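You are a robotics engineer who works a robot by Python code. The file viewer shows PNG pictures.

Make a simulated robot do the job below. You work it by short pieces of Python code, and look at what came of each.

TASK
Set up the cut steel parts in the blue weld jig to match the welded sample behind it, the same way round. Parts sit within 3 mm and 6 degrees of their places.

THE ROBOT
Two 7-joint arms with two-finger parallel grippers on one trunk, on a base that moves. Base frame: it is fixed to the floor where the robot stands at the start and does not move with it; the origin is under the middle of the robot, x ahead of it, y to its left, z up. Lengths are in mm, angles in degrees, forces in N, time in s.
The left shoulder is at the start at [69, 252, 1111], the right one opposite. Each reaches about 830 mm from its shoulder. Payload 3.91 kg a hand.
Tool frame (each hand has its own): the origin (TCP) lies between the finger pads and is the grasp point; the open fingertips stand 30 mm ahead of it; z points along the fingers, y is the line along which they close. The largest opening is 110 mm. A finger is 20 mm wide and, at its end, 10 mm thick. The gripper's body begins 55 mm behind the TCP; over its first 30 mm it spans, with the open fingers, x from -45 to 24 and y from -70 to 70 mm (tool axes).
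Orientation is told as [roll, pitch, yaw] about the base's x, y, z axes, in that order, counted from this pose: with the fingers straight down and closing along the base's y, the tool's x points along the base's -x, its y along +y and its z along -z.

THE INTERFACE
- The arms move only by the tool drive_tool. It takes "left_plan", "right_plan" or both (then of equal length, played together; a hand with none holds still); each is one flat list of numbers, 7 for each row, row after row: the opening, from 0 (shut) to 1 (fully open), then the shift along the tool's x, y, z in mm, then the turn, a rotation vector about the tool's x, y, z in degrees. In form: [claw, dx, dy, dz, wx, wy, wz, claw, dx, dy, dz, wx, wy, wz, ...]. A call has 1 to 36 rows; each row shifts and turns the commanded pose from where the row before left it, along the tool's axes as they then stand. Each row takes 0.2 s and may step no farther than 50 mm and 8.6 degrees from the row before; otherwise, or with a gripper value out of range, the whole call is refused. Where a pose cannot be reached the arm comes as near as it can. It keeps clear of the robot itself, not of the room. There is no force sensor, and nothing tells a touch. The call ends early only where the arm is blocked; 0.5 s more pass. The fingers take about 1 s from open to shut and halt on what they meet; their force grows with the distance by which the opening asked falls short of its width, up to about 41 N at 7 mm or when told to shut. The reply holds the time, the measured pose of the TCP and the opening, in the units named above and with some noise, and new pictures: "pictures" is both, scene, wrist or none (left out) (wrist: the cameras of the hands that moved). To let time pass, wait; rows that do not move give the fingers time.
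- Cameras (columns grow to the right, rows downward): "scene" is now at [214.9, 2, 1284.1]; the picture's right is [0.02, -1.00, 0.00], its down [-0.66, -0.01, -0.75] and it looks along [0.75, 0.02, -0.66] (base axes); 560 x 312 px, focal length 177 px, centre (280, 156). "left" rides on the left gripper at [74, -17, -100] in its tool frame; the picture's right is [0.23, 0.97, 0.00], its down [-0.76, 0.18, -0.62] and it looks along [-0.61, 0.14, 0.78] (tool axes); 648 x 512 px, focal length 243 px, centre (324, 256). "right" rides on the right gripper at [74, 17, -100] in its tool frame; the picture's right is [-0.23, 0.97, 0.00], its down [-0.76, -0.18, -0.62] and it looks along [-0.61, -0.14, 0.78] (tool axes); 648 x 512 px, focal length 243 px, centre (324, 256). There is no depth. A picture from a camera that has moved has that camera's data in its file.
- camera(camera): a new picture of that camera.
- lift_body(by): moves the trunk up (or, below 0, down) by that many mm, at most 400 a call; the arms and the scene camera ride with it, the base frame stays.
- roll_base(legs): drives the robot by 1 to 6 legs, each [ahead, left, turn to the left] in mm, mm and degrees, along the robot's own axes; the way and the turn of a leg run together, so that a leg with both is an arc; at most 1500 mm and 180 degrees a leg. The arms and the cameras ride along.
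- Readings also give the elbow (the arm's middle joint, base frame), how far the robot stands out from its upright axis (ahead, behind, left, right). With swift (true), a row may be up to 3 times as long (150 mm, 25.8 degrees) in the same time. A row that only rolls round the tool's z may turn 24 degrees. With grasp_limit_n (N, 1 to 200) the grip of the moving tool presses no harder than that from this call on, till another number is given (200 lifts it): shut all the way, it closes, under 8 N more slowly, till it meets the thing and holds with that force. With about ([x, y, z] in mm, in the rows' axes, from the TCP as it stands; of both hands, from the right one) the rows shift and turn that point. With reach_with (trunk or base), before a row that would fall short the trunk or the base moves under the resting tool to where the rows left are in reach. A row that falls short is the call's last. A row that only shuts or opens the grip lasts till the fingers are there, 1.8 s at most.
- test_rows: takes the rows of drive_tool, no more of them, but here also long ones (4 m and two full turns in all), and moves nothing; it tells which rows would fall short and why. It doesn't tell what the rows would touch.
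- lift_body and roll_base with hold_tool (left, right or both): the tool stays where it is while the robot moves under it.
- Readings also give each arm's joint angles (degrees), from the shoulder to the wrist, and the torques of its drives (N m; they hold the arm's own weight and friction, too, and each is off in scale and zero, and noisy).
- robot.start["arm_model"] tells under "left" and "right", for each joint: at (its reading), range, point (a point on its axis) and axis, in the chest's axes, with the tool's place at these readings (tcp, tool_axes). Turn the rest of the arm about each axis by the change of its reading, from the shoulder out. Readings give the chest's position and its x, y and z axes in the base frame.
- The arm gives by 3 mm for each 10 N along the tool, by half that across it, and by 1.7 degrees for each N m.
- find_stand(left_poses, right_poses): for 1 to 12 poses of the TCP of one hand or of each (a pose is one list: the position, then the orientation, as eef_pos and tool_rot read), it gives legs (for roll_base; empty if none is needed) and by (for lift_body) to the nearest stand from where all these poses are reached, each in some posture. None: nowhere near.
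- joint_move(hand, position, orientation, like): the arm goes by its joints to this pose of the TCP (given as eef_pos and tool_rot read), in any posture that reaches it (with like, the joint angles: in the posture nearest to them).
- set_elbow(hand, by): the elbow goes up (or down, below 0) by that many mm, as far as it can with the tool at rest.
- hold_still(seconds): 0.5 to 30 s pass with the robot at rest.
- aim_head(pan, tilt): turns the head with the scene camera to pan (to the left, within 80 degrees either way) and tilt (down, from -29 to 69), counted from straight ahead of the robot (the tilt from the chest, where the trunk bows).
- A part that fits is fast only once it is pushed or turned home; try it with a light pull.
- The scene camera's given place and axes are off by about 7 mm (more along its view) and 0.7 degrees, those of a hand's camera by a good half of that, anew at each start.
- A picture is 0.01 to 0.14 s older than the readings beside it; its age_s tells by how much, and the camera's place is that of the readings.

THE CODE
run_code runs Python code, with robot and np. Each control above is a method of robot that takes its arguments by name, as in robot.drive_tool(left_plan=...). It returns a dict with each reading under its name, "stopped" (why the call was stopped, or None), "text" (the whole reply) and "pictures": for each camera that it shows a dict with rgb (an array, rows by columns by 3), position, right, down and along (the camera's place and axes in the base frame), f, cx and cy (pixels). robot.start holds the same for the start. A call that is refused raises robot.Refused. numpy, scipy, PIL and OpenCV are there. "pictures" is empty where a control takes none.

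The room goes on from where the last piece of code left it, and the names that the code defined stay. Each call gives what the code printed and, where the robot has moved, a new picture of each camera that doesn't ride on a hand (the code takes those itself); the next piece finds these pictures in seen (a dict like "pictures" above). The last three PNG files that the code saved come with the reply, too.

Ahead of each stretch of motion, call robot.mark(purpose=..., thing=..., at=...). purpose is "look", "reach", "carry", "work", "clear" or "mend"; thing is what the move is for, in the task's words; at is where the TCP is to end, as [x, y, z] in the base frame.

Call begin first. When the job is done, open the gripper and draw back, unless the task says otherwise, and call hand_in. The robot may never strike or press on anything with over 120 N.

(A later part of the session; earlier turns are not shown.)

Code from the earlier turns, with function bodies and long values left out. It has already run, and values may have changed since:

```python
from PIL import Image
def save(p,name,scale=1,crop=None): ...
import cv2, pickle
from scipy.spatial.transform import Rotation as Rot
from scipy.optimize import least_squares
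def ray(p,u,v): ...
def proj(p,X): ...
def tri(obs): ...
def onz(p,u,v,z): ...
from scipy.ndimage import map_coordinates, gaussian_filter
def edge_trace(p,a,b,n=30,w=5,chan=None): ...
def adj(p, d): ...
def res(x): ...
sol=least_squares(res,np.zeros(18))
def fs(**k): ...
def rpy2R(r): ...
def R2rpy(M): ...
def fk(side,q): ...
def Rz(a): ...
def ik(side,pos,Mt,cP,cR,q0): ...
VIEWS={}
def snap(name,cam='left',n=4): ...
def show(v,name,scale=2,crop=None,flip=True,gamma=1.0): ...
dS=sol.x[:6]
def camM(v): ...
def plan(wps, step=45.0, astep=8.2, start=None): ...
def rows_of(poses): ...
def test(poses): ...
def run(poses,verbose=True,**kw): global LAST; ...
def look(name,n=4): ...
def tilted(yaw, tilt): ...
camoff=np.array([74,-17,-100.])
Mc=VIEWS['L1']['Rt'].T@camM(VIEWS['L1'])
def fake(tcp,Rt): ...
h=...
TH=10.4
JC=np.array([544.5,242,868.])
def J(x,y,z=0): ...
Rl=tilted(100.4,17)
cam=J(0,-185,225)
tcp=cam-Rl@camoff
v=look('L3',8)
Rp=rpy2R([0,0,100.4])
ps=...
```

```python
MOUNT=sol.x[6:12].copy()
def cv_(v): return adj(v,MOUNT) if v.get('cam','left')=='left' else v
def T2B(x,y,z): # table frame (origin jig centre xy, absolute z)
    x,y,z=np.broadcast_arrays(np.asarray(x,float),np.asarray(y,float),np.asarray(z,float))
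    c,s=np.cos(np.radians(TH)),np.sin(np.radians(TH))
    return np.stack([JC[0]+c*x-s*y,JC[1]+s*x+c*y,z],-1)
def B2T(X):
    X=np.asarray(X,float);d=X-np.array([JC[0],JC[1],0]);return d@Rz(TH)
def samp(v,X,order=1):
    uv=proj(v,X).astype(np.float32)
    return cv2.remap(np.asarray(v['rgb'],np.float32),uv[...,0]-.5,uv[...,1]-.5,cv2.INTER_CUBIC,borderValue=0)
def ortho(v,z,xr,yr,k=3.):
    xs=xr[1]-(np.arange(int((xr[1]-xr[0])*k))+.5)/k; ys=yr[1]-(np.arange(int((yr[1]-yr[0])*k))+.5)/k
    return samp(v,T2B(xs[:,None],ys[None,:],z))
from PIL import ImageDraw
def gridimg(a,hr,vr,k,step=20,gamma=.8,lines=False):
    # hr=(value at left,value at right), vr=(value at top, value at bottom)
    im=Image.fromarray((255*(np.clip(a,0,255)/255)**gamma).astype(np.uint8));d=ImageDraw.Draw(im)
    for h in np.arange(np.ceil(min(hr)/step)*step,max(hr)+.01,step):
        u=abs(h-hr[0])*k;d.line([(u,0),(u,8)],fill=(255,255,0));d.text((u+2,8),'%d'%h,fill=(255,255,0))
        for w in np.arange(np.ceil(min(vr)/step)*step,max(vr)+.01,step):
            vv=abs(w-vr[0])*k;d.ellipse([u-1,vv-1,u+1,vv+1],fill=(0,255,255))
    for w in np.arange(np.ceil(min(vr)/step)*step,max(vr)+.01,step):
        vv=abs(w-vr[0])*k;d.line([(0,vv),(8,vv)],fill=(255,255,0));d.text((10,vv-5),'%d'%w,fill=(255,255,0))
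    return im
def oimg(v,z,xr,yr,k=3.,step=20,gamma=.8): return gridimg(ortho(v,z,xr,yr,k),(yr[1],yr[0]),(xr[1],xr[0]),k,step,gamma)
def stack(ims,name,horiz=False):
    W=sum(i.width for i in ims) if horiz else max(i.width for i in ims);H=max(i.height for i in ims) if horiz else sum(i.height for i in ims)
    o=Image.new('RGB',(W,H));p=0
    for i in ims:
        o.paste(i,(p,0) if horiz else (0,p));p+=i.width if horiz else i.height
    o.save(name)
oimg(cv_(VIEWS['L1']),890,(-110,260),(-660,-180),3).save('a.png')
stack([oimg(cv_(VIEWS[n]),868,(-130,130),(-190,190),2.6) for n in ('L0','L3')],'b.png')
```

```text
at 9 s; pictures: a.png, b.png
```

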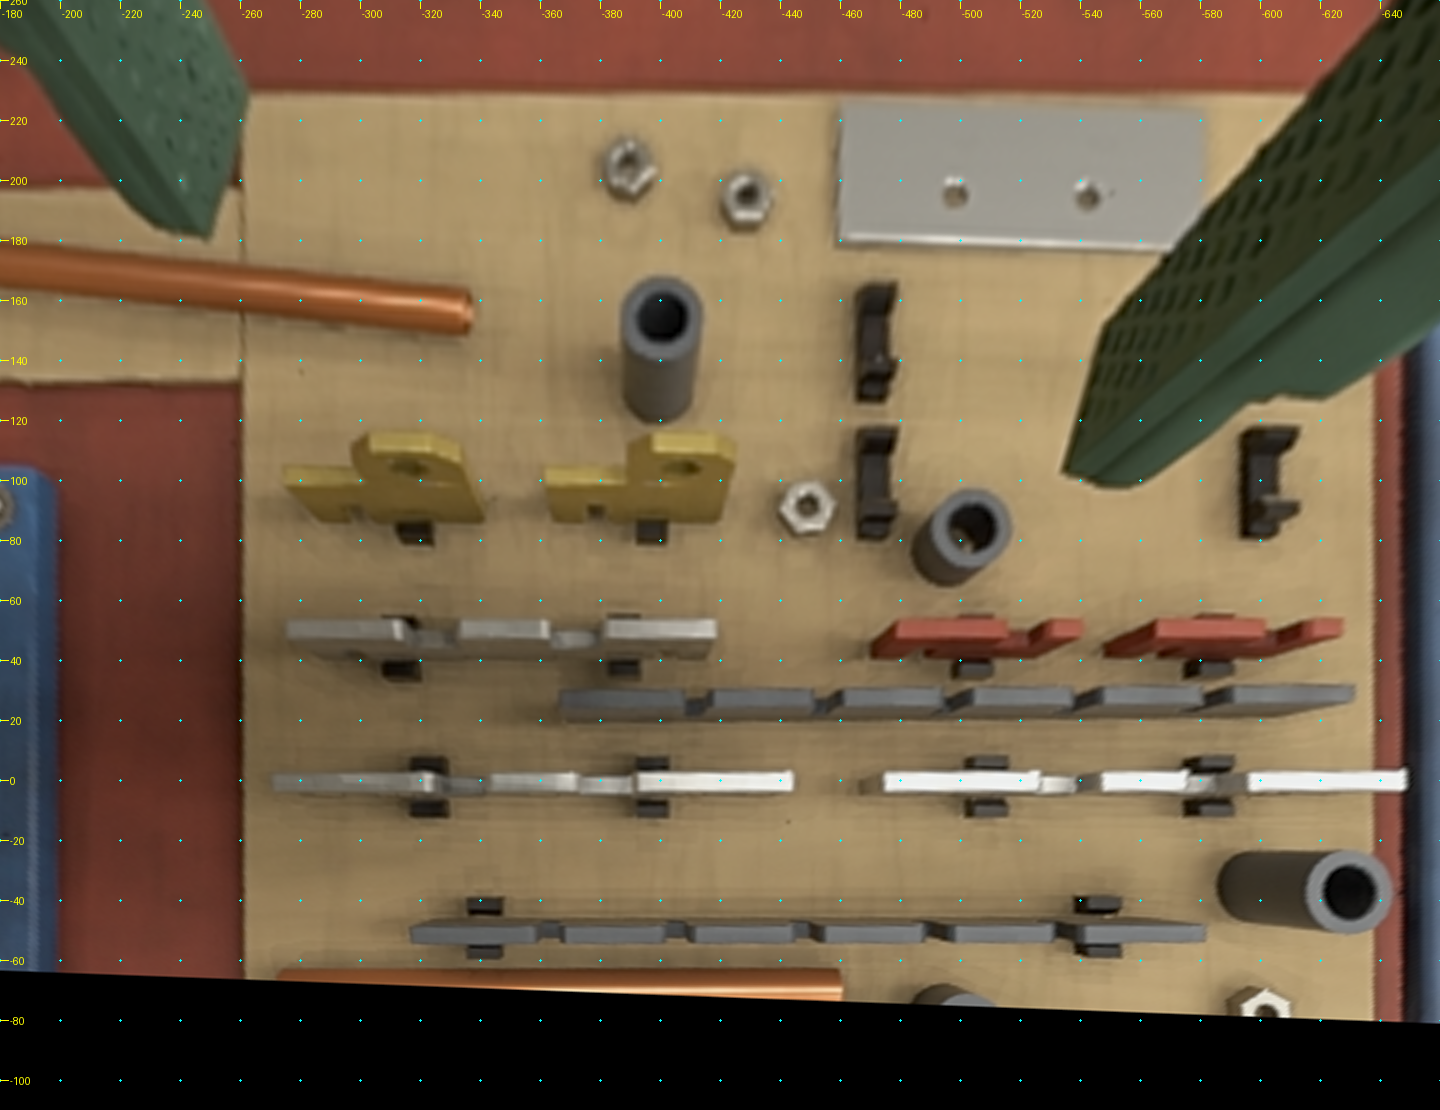

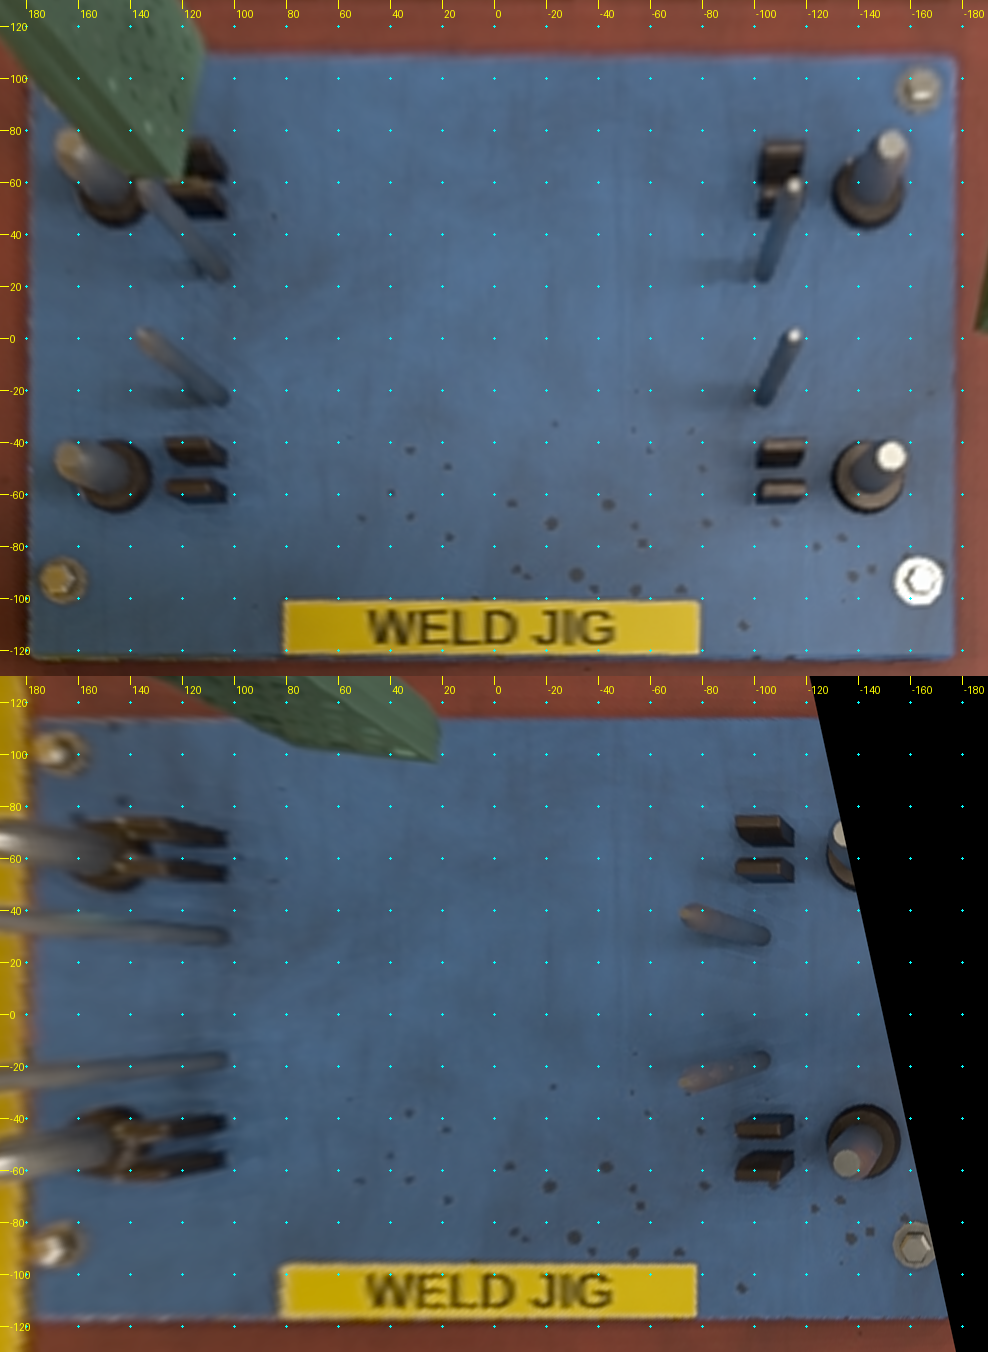

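```python
def safe_run(poses,**kw):
    t=robot.test_rows(left_plan=rows_of(poses))['text']
    if 'every row is in reach' not in t:
        print('NOT RUN:',t);return None
    r=run(poses,**kw)
    for ln in r['text'].split('\n'):
        if 'reach' in ln or 'block' in ln or 'short' in ln: print(ln)
    return r
def Ry_(yawT): return rpy2R([0,0,TH+yawT])
tgt=T2B(-51,-449,985)
robot.mark(purpose='reach',thing='near rail',at=list(map(float,T2B(-51,-449,905))))
safe_run(plan([(tgt,Ry_(90),70)]));v=look('L4',8)
print(v['Rt'].T@(v['position']-v['tcp']),v['cR'].T@(v['position']-v['cp']))
show(v,'a.png',3,(60,0,600,330),gamma=.8)
```

```text
t 11.5 pos [ 574.3 -210.9  984. ] err [-1.091 -2.07  -1.   ] roterr [ 0.197  0.035 -0.9  ] w 70.0 stopped None
   q [142.9, 32.5, -104.8, 120.9, -73.2, 78.9, 8.5] tq [14.49, -0.36, 7.68, -2.25, -0.15, 0.07, -0.07] elbow [541.9, 88.1, 1223.0]
[ 73.568 -18.15  -97.957] [ 76.024 -15.541 -96.7  ]
at 12 s; pictures: scene, a.png
```

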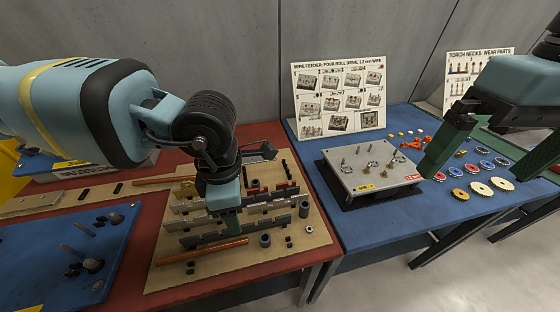

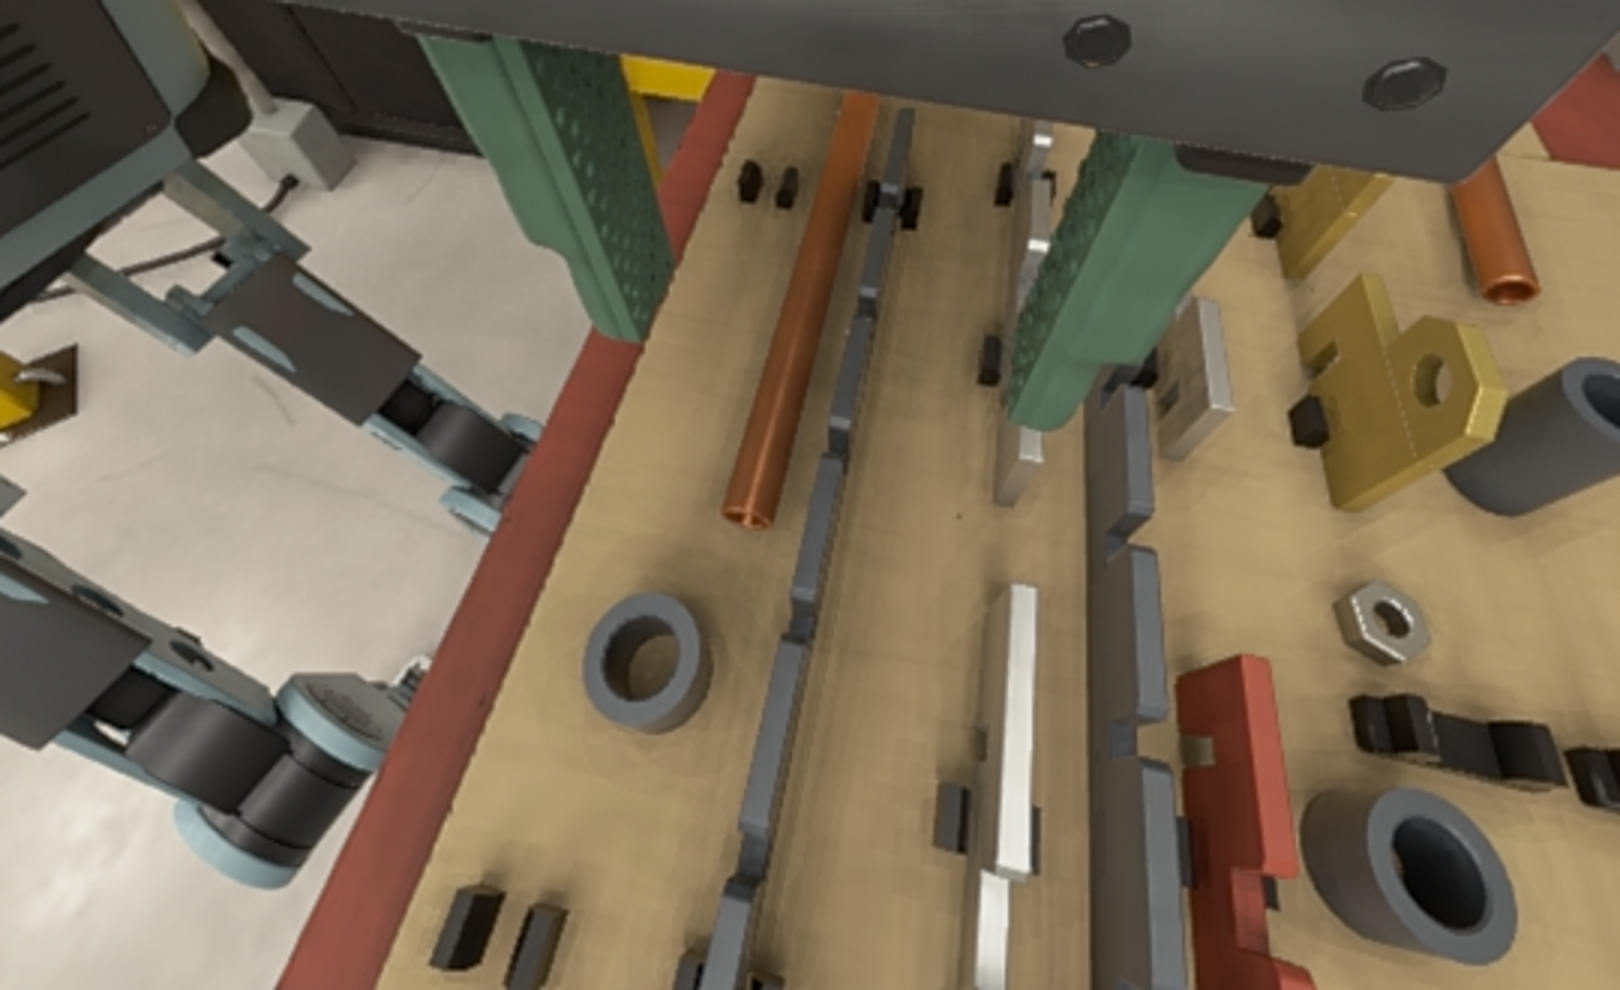

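```python
def patch(v,X,half,k,ax=None):
    s=(np.arange(int(2*half*k))+.5)/k-half
    if ax is None: ax=(Rz(TH)[:,0],Rz(TH)[:,1])
    Pp=X[None,None]+s[:,None,None]*ax[0]+s[None,:,None]*ax[1]
    return samp(v,Pp)
def feat(a,blur):
    g=np.log(a+8).mean(2) if a.ndim==3 else a
    return cv2.GaussianBlur(g.astype(np.float32),(0,0),blur)
def match(vr,v,X,half=7,search=7,k=5,ax=None):
    A=feat(patch(vr,X,half,k,ax),2.5);B=feat(patch(v,X,half+search,k,ax),2.5)
    m=cv2.matchTemplate(B,A,cv2.TM_CCOEFF_NORMED);i,j=np.unravel_index(m.argmax(),m.shape)
    if i in (0,m.shape[0]-1) or j in (0,m.shape[1]-1): return None,0
    di=.5*(m[i-1,j]-m[i+1,j])/(m[i-1,j]-2*m[i,j]+m[i+1,j]);dj=.5*(m[i,j-1]-m[i,j+1])/(m[i,j-1]-2*m[i,j]+m[i,j+1])
    if ax is None: ax=(Rz(TH)[:,0],Rz(TH)[:,1])
    Y=X+((i+di)/k-search)*ax[0]+((j+dj)/k-search)*ax[1]
    return proj(v,Y),float(m.max())
stack([oimg(cv_(VIEWS[n]),857,(-150,260),(-660,200),1.5,40) for n in ('L0','L1')],'a.png')
stack([oimg(cv_(VIEWS[n]),857,(-150,260),(-660,200),1.5,40) for n in ('L4','L2')],'b.png')
```

```text
at 12 s; pictures: a.png, b.png
```

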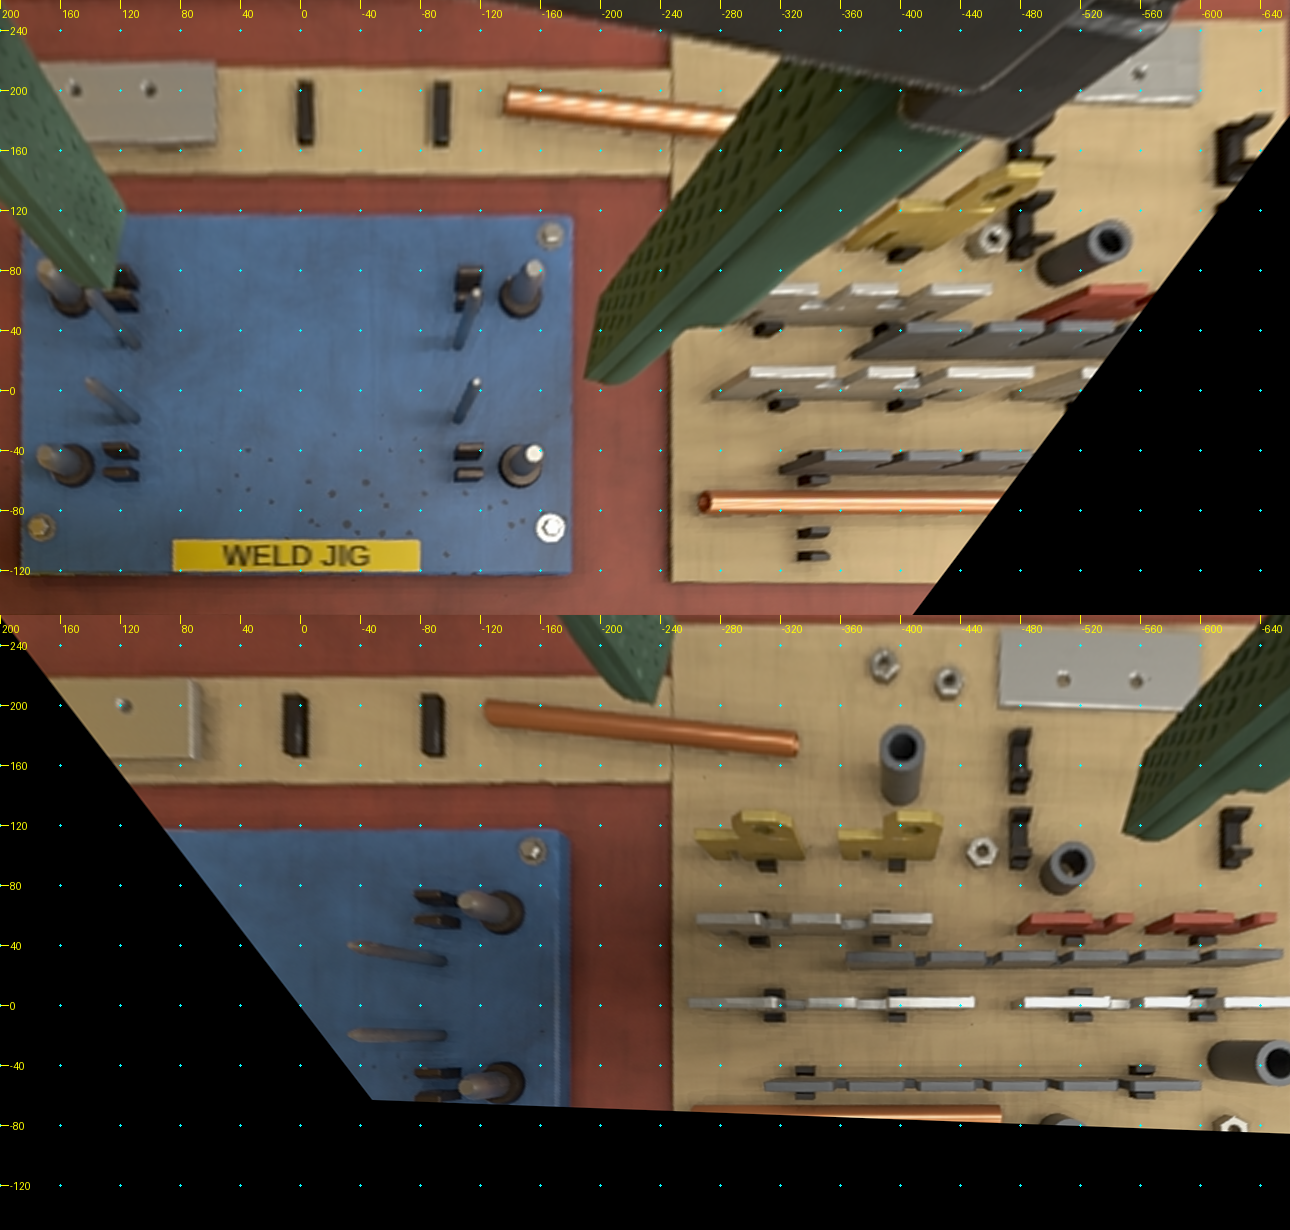

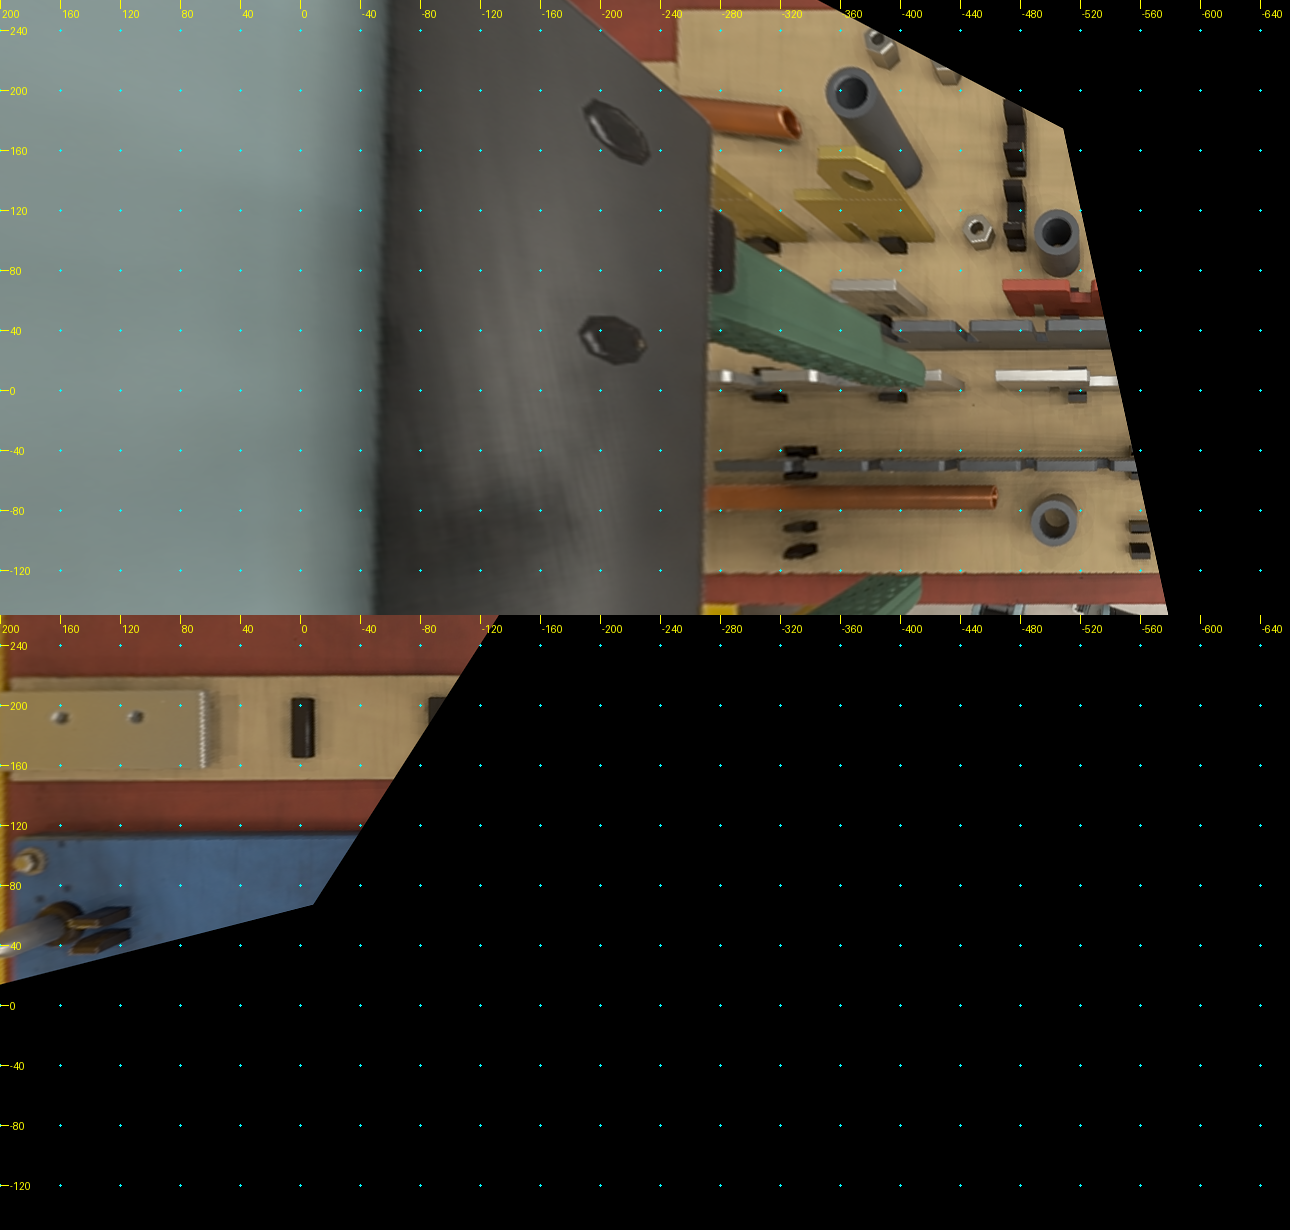

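```python
FE=[]  # each: dict(ref,uv,z,half,views,ax)
def addf(ref,x,y,z,views,half=5,ax=None,name=''):
    v=cv_(VIEWS[ref]);X=T2B(x,y,z);FE.append(dict(ref=ref,uv=proj(v,X),X=X,half=half,views=views,ax=ax,name=name or '%s %d %d'%(ref,x,y),grp='jig' if z==868 else None))
for x,y in [(-43,32.5),(-49,18),(-69,51),(-68,32),(-76,17),(-64,-7),(-71,-22),(-64,-44),(-79,-57),(-71,-81),(-90,-10),(-91,-32),(-96,-55),(-78,-129),(-91,-141),(-110,-96)]: addf('L0',x,y,868,['L3'],half=7)
addf('L0',-101,81,868.1,['L3'],8);addf('L0',-101,-79,868.1,['L3'],8);addf('L0',-111,20,868.1,['L3'],9);addf('L0',-111,-30,868.1,['L3'],9)
addf('L0',96,-163,870,['L1'],11)
addf('L1',-11,-443,857,['L4'],4)
addf('L1',101,-454,857,['L4','L0'],9);FE[-1]['X']=onz(cv_(VIEWS['L1']),*FE[-1]['uv'],866)
addf('L1',95,-515,857,['L4','L0'],12);FE[-1]['X']=onz(cv_(VIEWS['L1']),*FE[-1]['uv'],884)
addf('L1',172,-401,857,['L4'],12);FE[-1]['X']=onz(cv_(VIEWS['L1']),*FE[-1]['uv'],905)
addf('L1',200,117,857,['L0','L2'],7);FE[-1]['X']=onz(cv_(VIEWS['L1']),*FE[-1]['uv'],868)
addf('L0',200,150,857,['L2'],7);FE[-1]['X']=onz(cv_(VIEWS['L0']),*FE[-1]['uv'],868)
addf('L0',215,-247,857,['L1'],8)
# sample label
ta=np.radians(22);axS=(Rz(TH)@np.array([np.cos(ta),0,np.sin(ta)]),Rz(TH)[:,1])
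def rawuv(U,V,scale,crop): return crop[2]-U/scale,crop[3]-V/scale
for (a,b) in [((440,880),(331,156)),((509,821),(337,127)),((237,489),(88,161)),((288,457),(96,133))]:
    ua=rawuv(*a,4,(70,0,480,320));ub=rawuv(*b,2.5,(0,0,648,330))
    X,e=tri([(cv_(VIEWS['L2']),*ua),(cv_(VIEWS['L1']),*ub)]);print(X,e)
    FE.append(dict(ref='L2',uv=np.array(ua),X=X,half=7,views=['L1'],ax=axS,name='slabel',grp=None))
def rematch(search=7,thr=.6):
    for f in FE:
        vr=cv_(VIEWS[f['ref']]);o,d=ray(vr,*f['uv']);X=o+d*((f['X']-o)@d);f['obs']={f['ref']:f['uv']};f['sc']=[]
        for n in f['views']:
            uv,sc=match(vr,cv_(VIEWS[n]),X,f['half'],search,ax=f['ax']);f['sc'].append(round(sc,2))
            if uv is not None and sc>thr: f['obs'][n]=uv
def ba(verbose=True):
    global MOUNT
    def res(x,store=False):
        C={n:adj(VIEWS[n],x[:6]) for n in VIEWS if n[0]=='L'};r=[]
        for f in FE:
            if len(f['obs'])<2: continue
            X,_=tri([(C[n],*uv) for n,uv in f['obs'].items()])
            e=np.concatenate([proj(C[n],X)-uv for n,uv in f['obs'].items()]);r+=list(e/0.25)
            if f['grp']=='jig': r.append((X[2]-x[6])/0.4)
            if store: f['X']=X;f['e']=e
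        return np.r_[r,x[:6]/[3,3,5,.4,.4,.4]]
    s=least_squares(res,np.r_[MOUNT,868],loss='soft_l1');res(s.x,True);MOUNT=s.x[:6].copy()
    print('mount',s.x,'sd',np.sqrt(np.diag(np.linalg.inv(s.jac.T@s.jac))))
    if verbose:
        for f in FE: print(f['name'],f['sc'],np.round(B2T(f['X']),1),np.round(f.get('e',[]),2))
rematch();ba(False);rematch(3);ba()
```

```text
[814.09  212.248 914.843] [array([1.5, 1. ]), array([-1.2,  0.2])]
[830.31  212.284 926.17 ] [array([0.9, 0.5]), array([-0.7,  0.1])]
[784.783 368.535 915.623] [array([0.5, 1. ]), array([-1.4, -0.3])]
[801.941 370.045 924.578] [array([0.5, 1. ]), array([-1.4, -0.3])]
code20:8: RuntimeWarning: invalid value encountered in log
  g=np.log(a+8).mean(2) if a.ndim==3 else a
mount [  3.485   2.354   2.507   0.131  -0.442  -0.327 866.735] sd [0.368 1.206 0.981 0.113 0.058 0.061 1.172]
mount [  3.239   1.788   3.042   0.079  -0.405  -0.276 866.498] sd [0.363 1.175 0.986 0.11  0.056 0.064 1.153]
L0 -43 32 [0.96] [-41.4  35.1 866.5] [ 0.06  0.14  0.14 -0.07]
L0 -49 18 [0.93] [-47.6  20.5 866.5] [ 0.01  0.01  0.01 -0.01]
L0 -69 51 [0.93] [-67.6  53.6 866.5] [ 0.07  0.16  0.15 -0.07]
L0 -68 32 [0.94] [-66.7  34.5 866.6] [ 0.01  0.02  0.02 -0.01]
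L0 -76 17 [0.98] [-74.7  19.5 866.5] [ 0.02  0.04  0.04 -0.02]
L0 -64 -7 [0.96] [-62.6  -4.6 866.7] [ 0.02  0.04  0.05 -0.02]
L0 -71 -22 [0.97] [-69.6 -19.7 866.5] [ 0.    0.01  0.01 -0.  ]
L0 -64 -44 [0.99] [-62.5 -41.8 866.5] [ 0.02  0.03  0.04 -0.02]
L0 -79 -57 [0.96] [-77.6 -54.9 866.5] [-0.01 -0.02 -0.03  0.01]
L0 -71 -81 [0.95] [-69.5 -79.  866.6] [-0.01 -0.02 -0.03  0.01]
L0 -90 -10 [0.95] [-88.6  -7.6 866.3] [ 0.03  0.05  0.05 -0.02]
L0 -91 -32 [0.98] [-89.6 -29.7 866.3] [ 0.01  0.02  0.02 -0.01]
L0 -96 -55 [0.99] [-94.7 -52.9 866.4] [-0.01 -0.02 -0.03  0.01]
L0 -78 -129 [0.97] [ -76.5 -127.5  866.6] [-0.06 -0.05 -0.12  0.07]
L0 -91 -141 [0.99] [ -89.5 -139.6  866.6] [-0.02 -0.02 -0.05  0.03]
L0 -110 -96 [0.98] [-108.7  -94.2  866.3] [-0.03 -0.04 -0.06  0.03]
L0 -101 81 [0.88] [-99.9  83.3 867. ] [ 0.01  0.02  0.02 -0.01]
L0 -101 -79 [0.96] [-99.6 -77.1 866.5] [-0.01 -0.02 -0.03  0.01]
L0 -111 20 [0] [-111.    20.   868.1] []
L0 -111 -30 [0] [-111.   -30.   868.1] []
L0 96 -163 [0.58] [  96. -163.  870.] []
L1 -11 -443 [0] [ -15.1 -439.5  866.1] [-0.13 -5.15 -5.49 -1.65]
L1 101 -454 [0.82, 0] [ 100.6 -451.1  861.9] [ 0.08 -0.2  -0.46 -0.24]
L1 95 -515 [0, 0] [  85.4 -503.7  887.4] [-0.58 -1.21  0.81  0.95]
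L1 172 -401 [0.93] [ 149.3 -397.3  902.6] [-0.04  0.06  0.2   0.06]
L1 200 117 [0.95, 0.92] [192.   99.3 867.2] [ 0.01 -0.17  0.04  0.16 -0.03 -0.08]
L0 200 150 [0.92] [190.6 146.5 866.9] [ 0.01  0.01  0.   -0.01]
L0 215 -247 [0.94] [ 219.2 -246.1  856.8] [ 0.05  0.21 -0.07 -0.24]
slabel [0.95] [258.2 -77.4 916.2] [ 0.09  0.06 -0.07  0.01]
slabel [0.9] [275.7 -76.9 922.9] [ 0.07  0.04 -0.05  0.01]
slabel [0.97] [258.1  82.1 914.4] [ 0.    0.   -0.01 -0.  ]
slabel [0.67] [275.9  82.9 921.6] [-0.01 -0.02  0.02  0.01]
at 12 s; pictures: none, as the robot has not moved
```

```python
def feat(a,blur):
    g=np.log(np.clip(a,0,255)+8).mean(2)
    return cv2.GaussianBlur(g.astype(np.float32),(0,0),blur)
rematch(3);ba(False)
for f in FE:
    if len(f['obs'])>1 and np.abs(f['e']).max()>.25: print(f['name'],f['sc'],np.round(f['e'],2))
az=np.radians(13.05)
offs=[];rots=[]
for n in VIEWS:
    if n[0]=='L': v=VIEWS[n];offs.append(v['Rt'].T@(v['position']-v['tcp']));rots.append(v['Rt'].T@camM(v))
Mn=Rot.from_matrix(rots).mean().as_matrix();print(np.mean(offs,0),Mn.T)
def crop(v,box,k,gamma=.8,step=10,lines=None,pts=None,flip=False):
    u0,v0,u1,v1=box
    uu=u0+(np.arange(int((u1-u0)*k))+.5)/k;vv=v0+(np.arange(int((v1-v0)*k))+.5)/k
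    if flip: uu=uu[::-1];vv=vv[::-1]
    U,V=np.meshgrid(uu,vv)
    a=cv2.remap(np.asarray(v['rgb'],np.float32),(U-.5).astype(np.float32),(V-.5).astype(np.float32),cv2.INTER_CUBIC)
    im=gridimg(a,(u1,u0) if flip else (u0,u1),(v1,v0) if flip else (v0,v1),k,step,gamma);d=ImageDraw.Draw(im)
    f=(lambda q:((u1-q[0])*k,(v1-q[1])*k)) if flip else (lambda q:((q[0]-u0)*k,(q[1]-v0)*k))
    for ln in (lines or []): d.line([f(q) for q in ln],fill=(255,0,255),width=1)
    for q in (pts if pts is not None else []):
        x,y=f(q);d.ellipse([x-2,y-2,x+2,y+2],outline=(255,0,255))
    return im
Mn=np.array([[0.2250,0.9744,0],[-0.7629,0.1761,-0.6220],[-0.6061,0.1399,0.7830]]).T
U_,_,Vt_=np.linalg.svd(Mn);Mn=U_@Vt_
ON=np.array([74.0,-17.0,-100.0])
def toolcam(): return adj(dict(position=ON,right=Mn[:,0],down=Mn[:,1],along=Mn[:,2],f=242.8,cx=324,cy=256),MOUNT)
def fingerlines(w):
    out=[]
    for s in (-1,1):
        y=s*w/2
        out.append([(10,y,-20),(10,y,30),(-10,y,30),(-10,y,-20)]);out.append([(10,y,30),(10,y+s*10,30),(10,y+s*10,15)])
    return [proj(toolcam(),np.array(l,float)) for l in out]
stack([crop(VIEWS['L3'],(160,165,260,275),7,lines=fingerlines(110.2)),crop(VIEWS['L3'],(380,210,480,320),7,lines=fingerlines(110.2))],'a.png',True)
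stack([crop(VIEWS['L4'],(190,175,290,285),7,lines=fingerlines(70)),crop(VIEWS['L4'],(360,205,460,315),7,lines=fingerlines(70))],'b.png',True)
```

```text
mount [  3.24    1.342   3.454   0.037  -0.392  -0.292 866.342] sd [0.336 1.17  0.992 0.11  0.053 0.06  1.142]
L1 -11 -443 [0.68] [-0.03  0.51  0.55  0.21]
L1 101 -454 [0.82, 0] [ 0.12 -0.27 -0.64 -0.33]
[ 72.711 -16.611 -99.356] [[ 0.227  0.974  0.   ]
 [-0.762  0.178 -0.623]
 [-0.607  0.141  0.782]]
at 12 s; pictures: a.png, b.png
```

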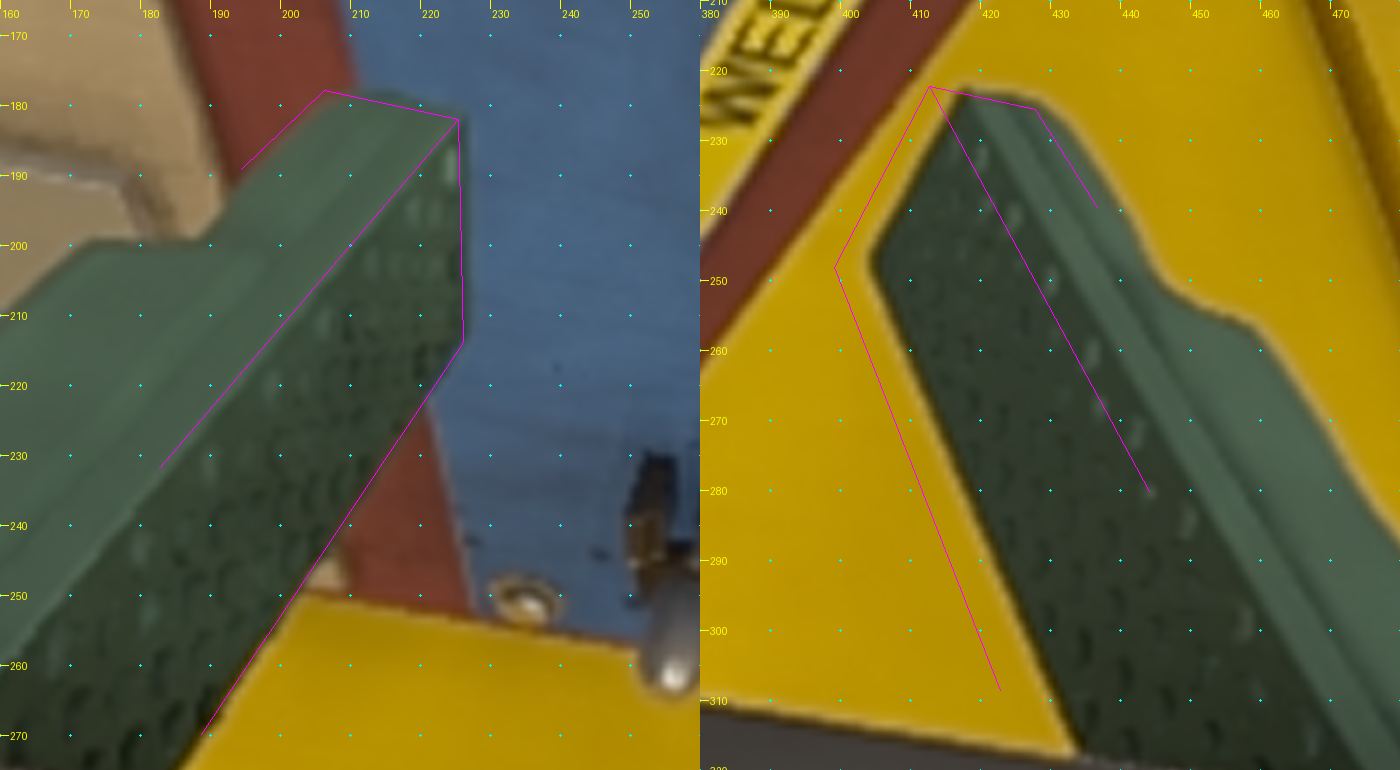

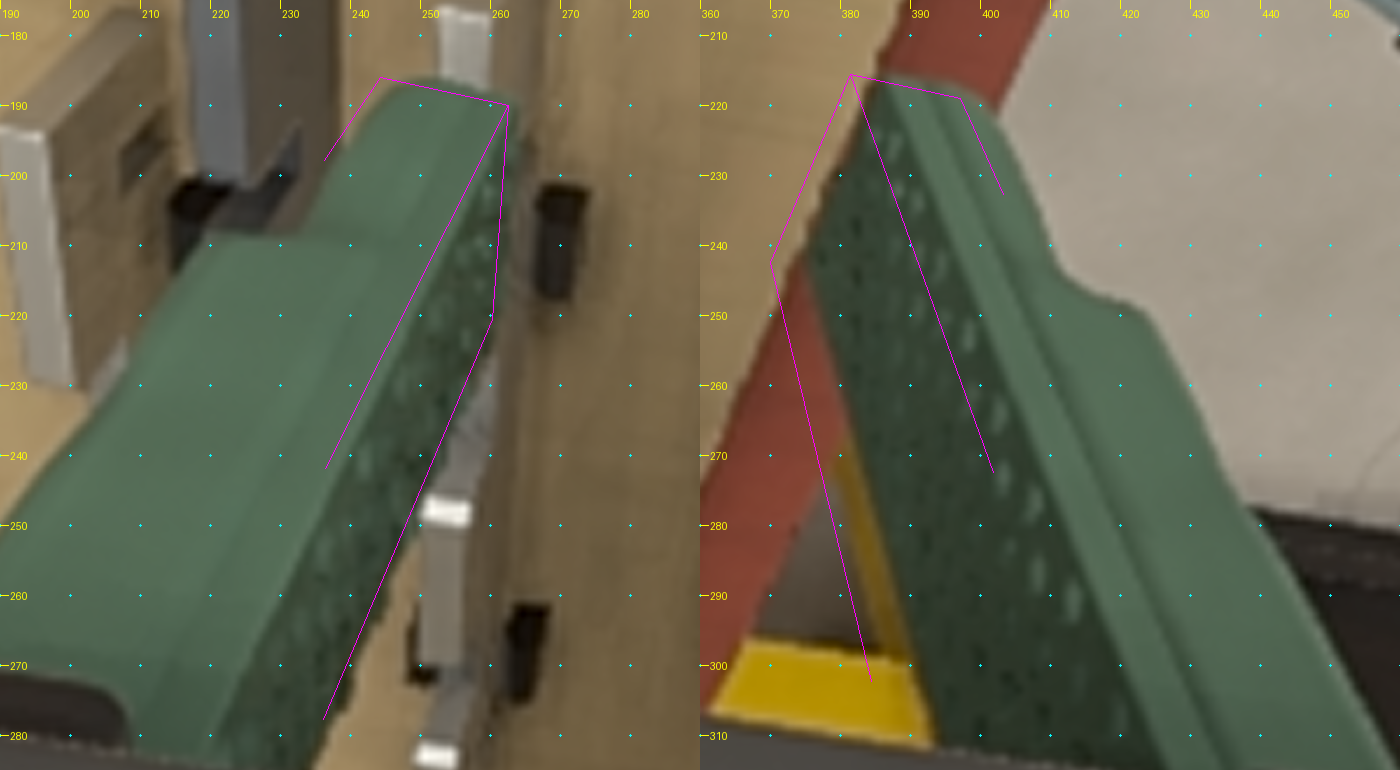

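```python
def edge_pts(v,A,B,n=12,w=3.,sign=0,chan=None,sig=0.6,tw=1.5,minmag=0):
    # A,B: 2D ends; gives subpixel edge points
    img=np.asarray(v['rgb'],np.float32);A=np.array(A,float);B=np.array(B,float)
    t=(B-A)/np.linalg.norm(B-A);nn=np.array([-t[1],t[0]]);s=np.arange(-w-1.5,w+1.51,0.1);out=[]
    dts=np.linspace(-tw,tw,5)
    for k in np.linspace(0,1,n):
        c=A+(B-A)*k
        pts=c[None,None]+s[None,:,None]*nn+dts[:,None,None]*t
        prof=cv2.remap(img,(pts[...,0]-.5).astype(np.float32),(pts[...,1]-.5).astype(np.float32),cv2.INTER_CUBIC).mean(0)
        g=gaussian_filter(prof,(sig*10,0),order=(1,0),mode='nearest')*10
        if chan is not None: m=g@np.array(chan,float);m=np.abs(m) if sign==0 else m*sign
        elif sign: m=g.mean(1)*sign
        else: m=np.linalg.norm(g,axis=1)
        m=m[15:-15];i=int(np.argmax(m))
        if i==0 or i==len(m)-1 or m[i]<minmag: continue
        out.append(c+s[15+i]*nn)
    return np.array(out).reshape(-1,2)
def linedist(v,P3,Q3,pts):
    a,b=proj(v,np.array([P3,Q3],float));t=(b-a)/np.linalg.norm(b-a);return (pts-a)@np.array([-t[1],t[0]])
v3=VIEWS['L3'];v4=VIEWS['L4'];v2=VIEWS['L2']
FED=[ # (w,side,kind,pts)
(110.2,1,'far',edge_pts(v3,(405.5,251),(431,313))),
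(110.2,1,'tip',edge_pts(v3,(415.5,225.5),(405.5,244))),
(110.2,-1,'far',edge_pts(v3,(224,218),(190,271))),
(110.2,-1,'tip',edge_pts(v3,(226.5,185),(226.8,210))),
(70,1,'far',edge_pts(v4,(376.5,248),(392,306))),
(70,1,'tip',edge_pts(v4,(384.5,218),(376,239))),
(70,-1,'far',edge_pts(v4,(247,254),(236,281),w=2)),
]
for w_,s_,k_,p_ in FED:
    c=p_.mean(0);u_,sv,vt=np.linalg.svd(p_-c);print(w_,s_,k_,len(p_),np.round((p_-c)@vt[1],2))
scr=[(131.5,301),(234,316),(442,344.5),(514.5,355)]
stack([crop(v3,(a-18,b-14,a+18,b+14),10,step=4,gamma=.6) for a,b in scr],'a.png',True)
```

```text
110.2 1 far 12 [-0.02 -0.01  0.01  0.02  0.04 -0.05 -0.03 -0.02  0.09  0.01  0.02 -0.06]
110.2 1 tip 12 [-0.02 -0.04 -0.05  0.04  0.13  0.11  0.   -0.11 -0.12 -0.03  0.05  0.04]
110.2 -1 far 12 [-0.13 -0.1   0.14  0.17  0.01  0.04 -0.02  0.01 -0.16  0.08 -0.09  0.05]
110.2 -1 tip 11 [ 0.08 -0.04 -0.09 -0.02 -0.04  0.03  0.11  0.08 -0.04 -0.07  0.01]
70 1 far 12 [-0.12 -0.12 -0.02 -0.03 -0.03  0.17  0.17  0.16  0.16  0.36 -0.55 -0.15]
70 1 tip 12 [-0.21 -0.07  0.17  0.21  0.25  0.09 -0.17 -0.33 -0.19  0.14 -0.12  0.22]
70 -1 far 12 [-0.16 -0.26 -0.07  0.62  0.22 -0.29 -0.39 -0.    0.59  0.39 -0.32 -0.32]
at 12 s; pictures: a.png
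```

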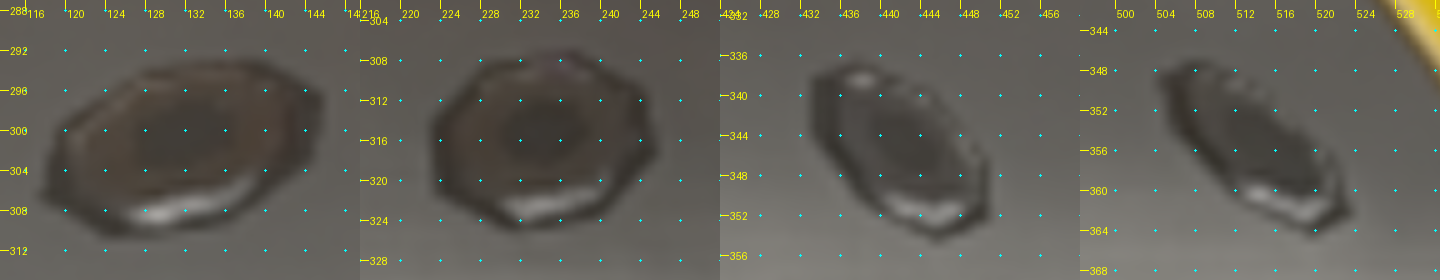

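```python
scr=np.array([(131.6,301.7),(234.4,315.9),(442.0,345.4),(513.8,355.6)])
def gcam(x):
    c=toolcam();q=dict(c);q['position']=c['position']+x[:3];Rr=Rot.from_rotvec(np.radians(x[3:6])).as_matrix()
    for k in ('right','down','along'): q[k]=Rr@c[k]
    return q
def gres(x):
    c=gcam(x);dl,a,b,xs,zs,a1,a2=x[6:13];r=[]
    for w_,s_,k_,p_ in FED:
        y=s_*(w_/2+dl)
        d=linedist(c,(-a,y,b),(-a,y,0),p_) if k_=='far' else linedist(c,(-a,y,b),(a,y,b),p_)
        r+=list(d/0.6)
    r+=list(((proj(c,np.array([[xs,y,zs] for y in (-a2,-a1,a1,a2)]))-scr)/0.3).ravel())
    r+=list(x[:3]/2)+list(x[3:6]/.2)+[dl/1,(a-10)/.5,(b-30)/.5,(xs-24)/2]
    return np.array(r)
sg=least_squares(gres,np.r_[np.zeros(6),0,10,30,24,-62,30,58]);print(sg.x);print(np.sqrt(np.diag(np.linalg.inv(sg.jac.T@sg.jac))));print(np.round(sg.fun,1));print(toolcam()['position'],gcam(sg.x)['position'])
```

```text
[ -2.191  -2.226   1.334  -0.298  -0.022  -0.059   0.291   9.819  29.917  23.301 -63.902  24.71   45.117]
[0.61  0.265 0.671 0.066 0.17  0.092 0.174 0.473 0.486 0.611 0.623 0.235 0.405]
[ 0.3  0.3  0.2  0.2  0.1  0.3  0.2  0.2  0.   0.1  0.1  0.2  0.6  0.6  0.6  0.5  0.3  0.3  0.5  0.7  0.7  0.5  0.3  0.3 -0.5 -0.5 -0.1  0.  -0.2 -0.2 -0.3
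 -0.2 -0.5 -0.  -0.3 -0.1  0.1  0.3  0.2  0.   0.  -0.2 -0.4 -0.4 -0.3 -0.3 -0.5 -0.6 -0.5 -0.6 -0.6 -0.5 -0.8 -0.7 -0.6 -0.5 -0.8  0.8  0.2 -1.3 -1.  -0.6
 -0.5 -0.4 -0.6 -1.  -1.2 -1.  -0.4 -0.8 -0.2  0.4  0.5  0.2 -0.9 -0.3  0.6  0.8  0.1 -0.9 -0.5  0.7  0.7  0.7 -0.3 -0.8  0.5 -1.  -0.2  1.1 -0.1 -1.1 -1.1
  0.7 -1.5 -0.1 -0.3  0.3 -0.4 -0.2 -0.3]
[ 71.612 -13.124 -98.13 ] [ 69.421 -15.349 -96.796]
at 12 s; pictures: none, as the robot has not moved
```

```python
GX=sg.x.copy()
GC=gcam(GX)   # true camera in the grip frame (independent of MOUNT)
GC={k:np.array(GC[k]) if k in('position','right','down','along') else GC[k] for k in GC}
def grip(v):
    c=adj(v,MOUNT);Rg=camM(c)@camM(GC).T;return c['position']-Rg@GC['position'],Rg
def tool(v):
    U_,_,Vt_=np.linalg.svd(camM(v));Rg=U_@Vt_@Mn.T;return v['position']-Rg@ON,Rg
print(B2T(grip(v4)[0]),R2rpy(grip(v4)[1]),B2T(tool(v4)[0]),R2rpy(tool(v4)[1]))
def side(v,x,yr,zr,k=4,step=10,gamma=.7):
    ys=yr[1]-(np.arange(int((yr[1]-yr[0])*k))+.5)/k;zs=zr[1]-(np.arange(int((zr[1]-zr[0])*k))+.5)/k
    return gridimg(samp(v,T2B(x,ys[None,:],zs[:,None])),(yr[1],yr[0]),(zr[1],zr[0]),k,step,gamma)
stack([oimg(cv_(VIEWS[n]),887,(-100,70),(-590,-300),5,10) for n in ('L4',)]+[oimg(cv_(VIEWS[n]),887,(-70,60),(-590,-300),5,10) for n in ('L1',)],'a.png')
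Rm_=adj(VIEWS['R0'],sol.x[12:]);Sm_=adj(VIEWS['S1'],dS)
stack([side(cv_(VIEWS['L0']),-53,(-600,-260),(845,905)),side(Rm_,-53,(-600,-260),(845,905)),side(cv_(VIEWS['L0']),-3,(-600,-260),(845,905)),side(Rm_,-3,(-600,-260),(845,905)),side(Sm_,-3,(-600,-260),(845,905))],'b.png')
```

```text
[ -53.343 -452.449  983.364] [-0.2   -0.298 99.601] [ -51.667 -450.252  982.144] [ 0.098 -0.32  99.66 ]
at 12 s; pictures: a.png, b.png
```

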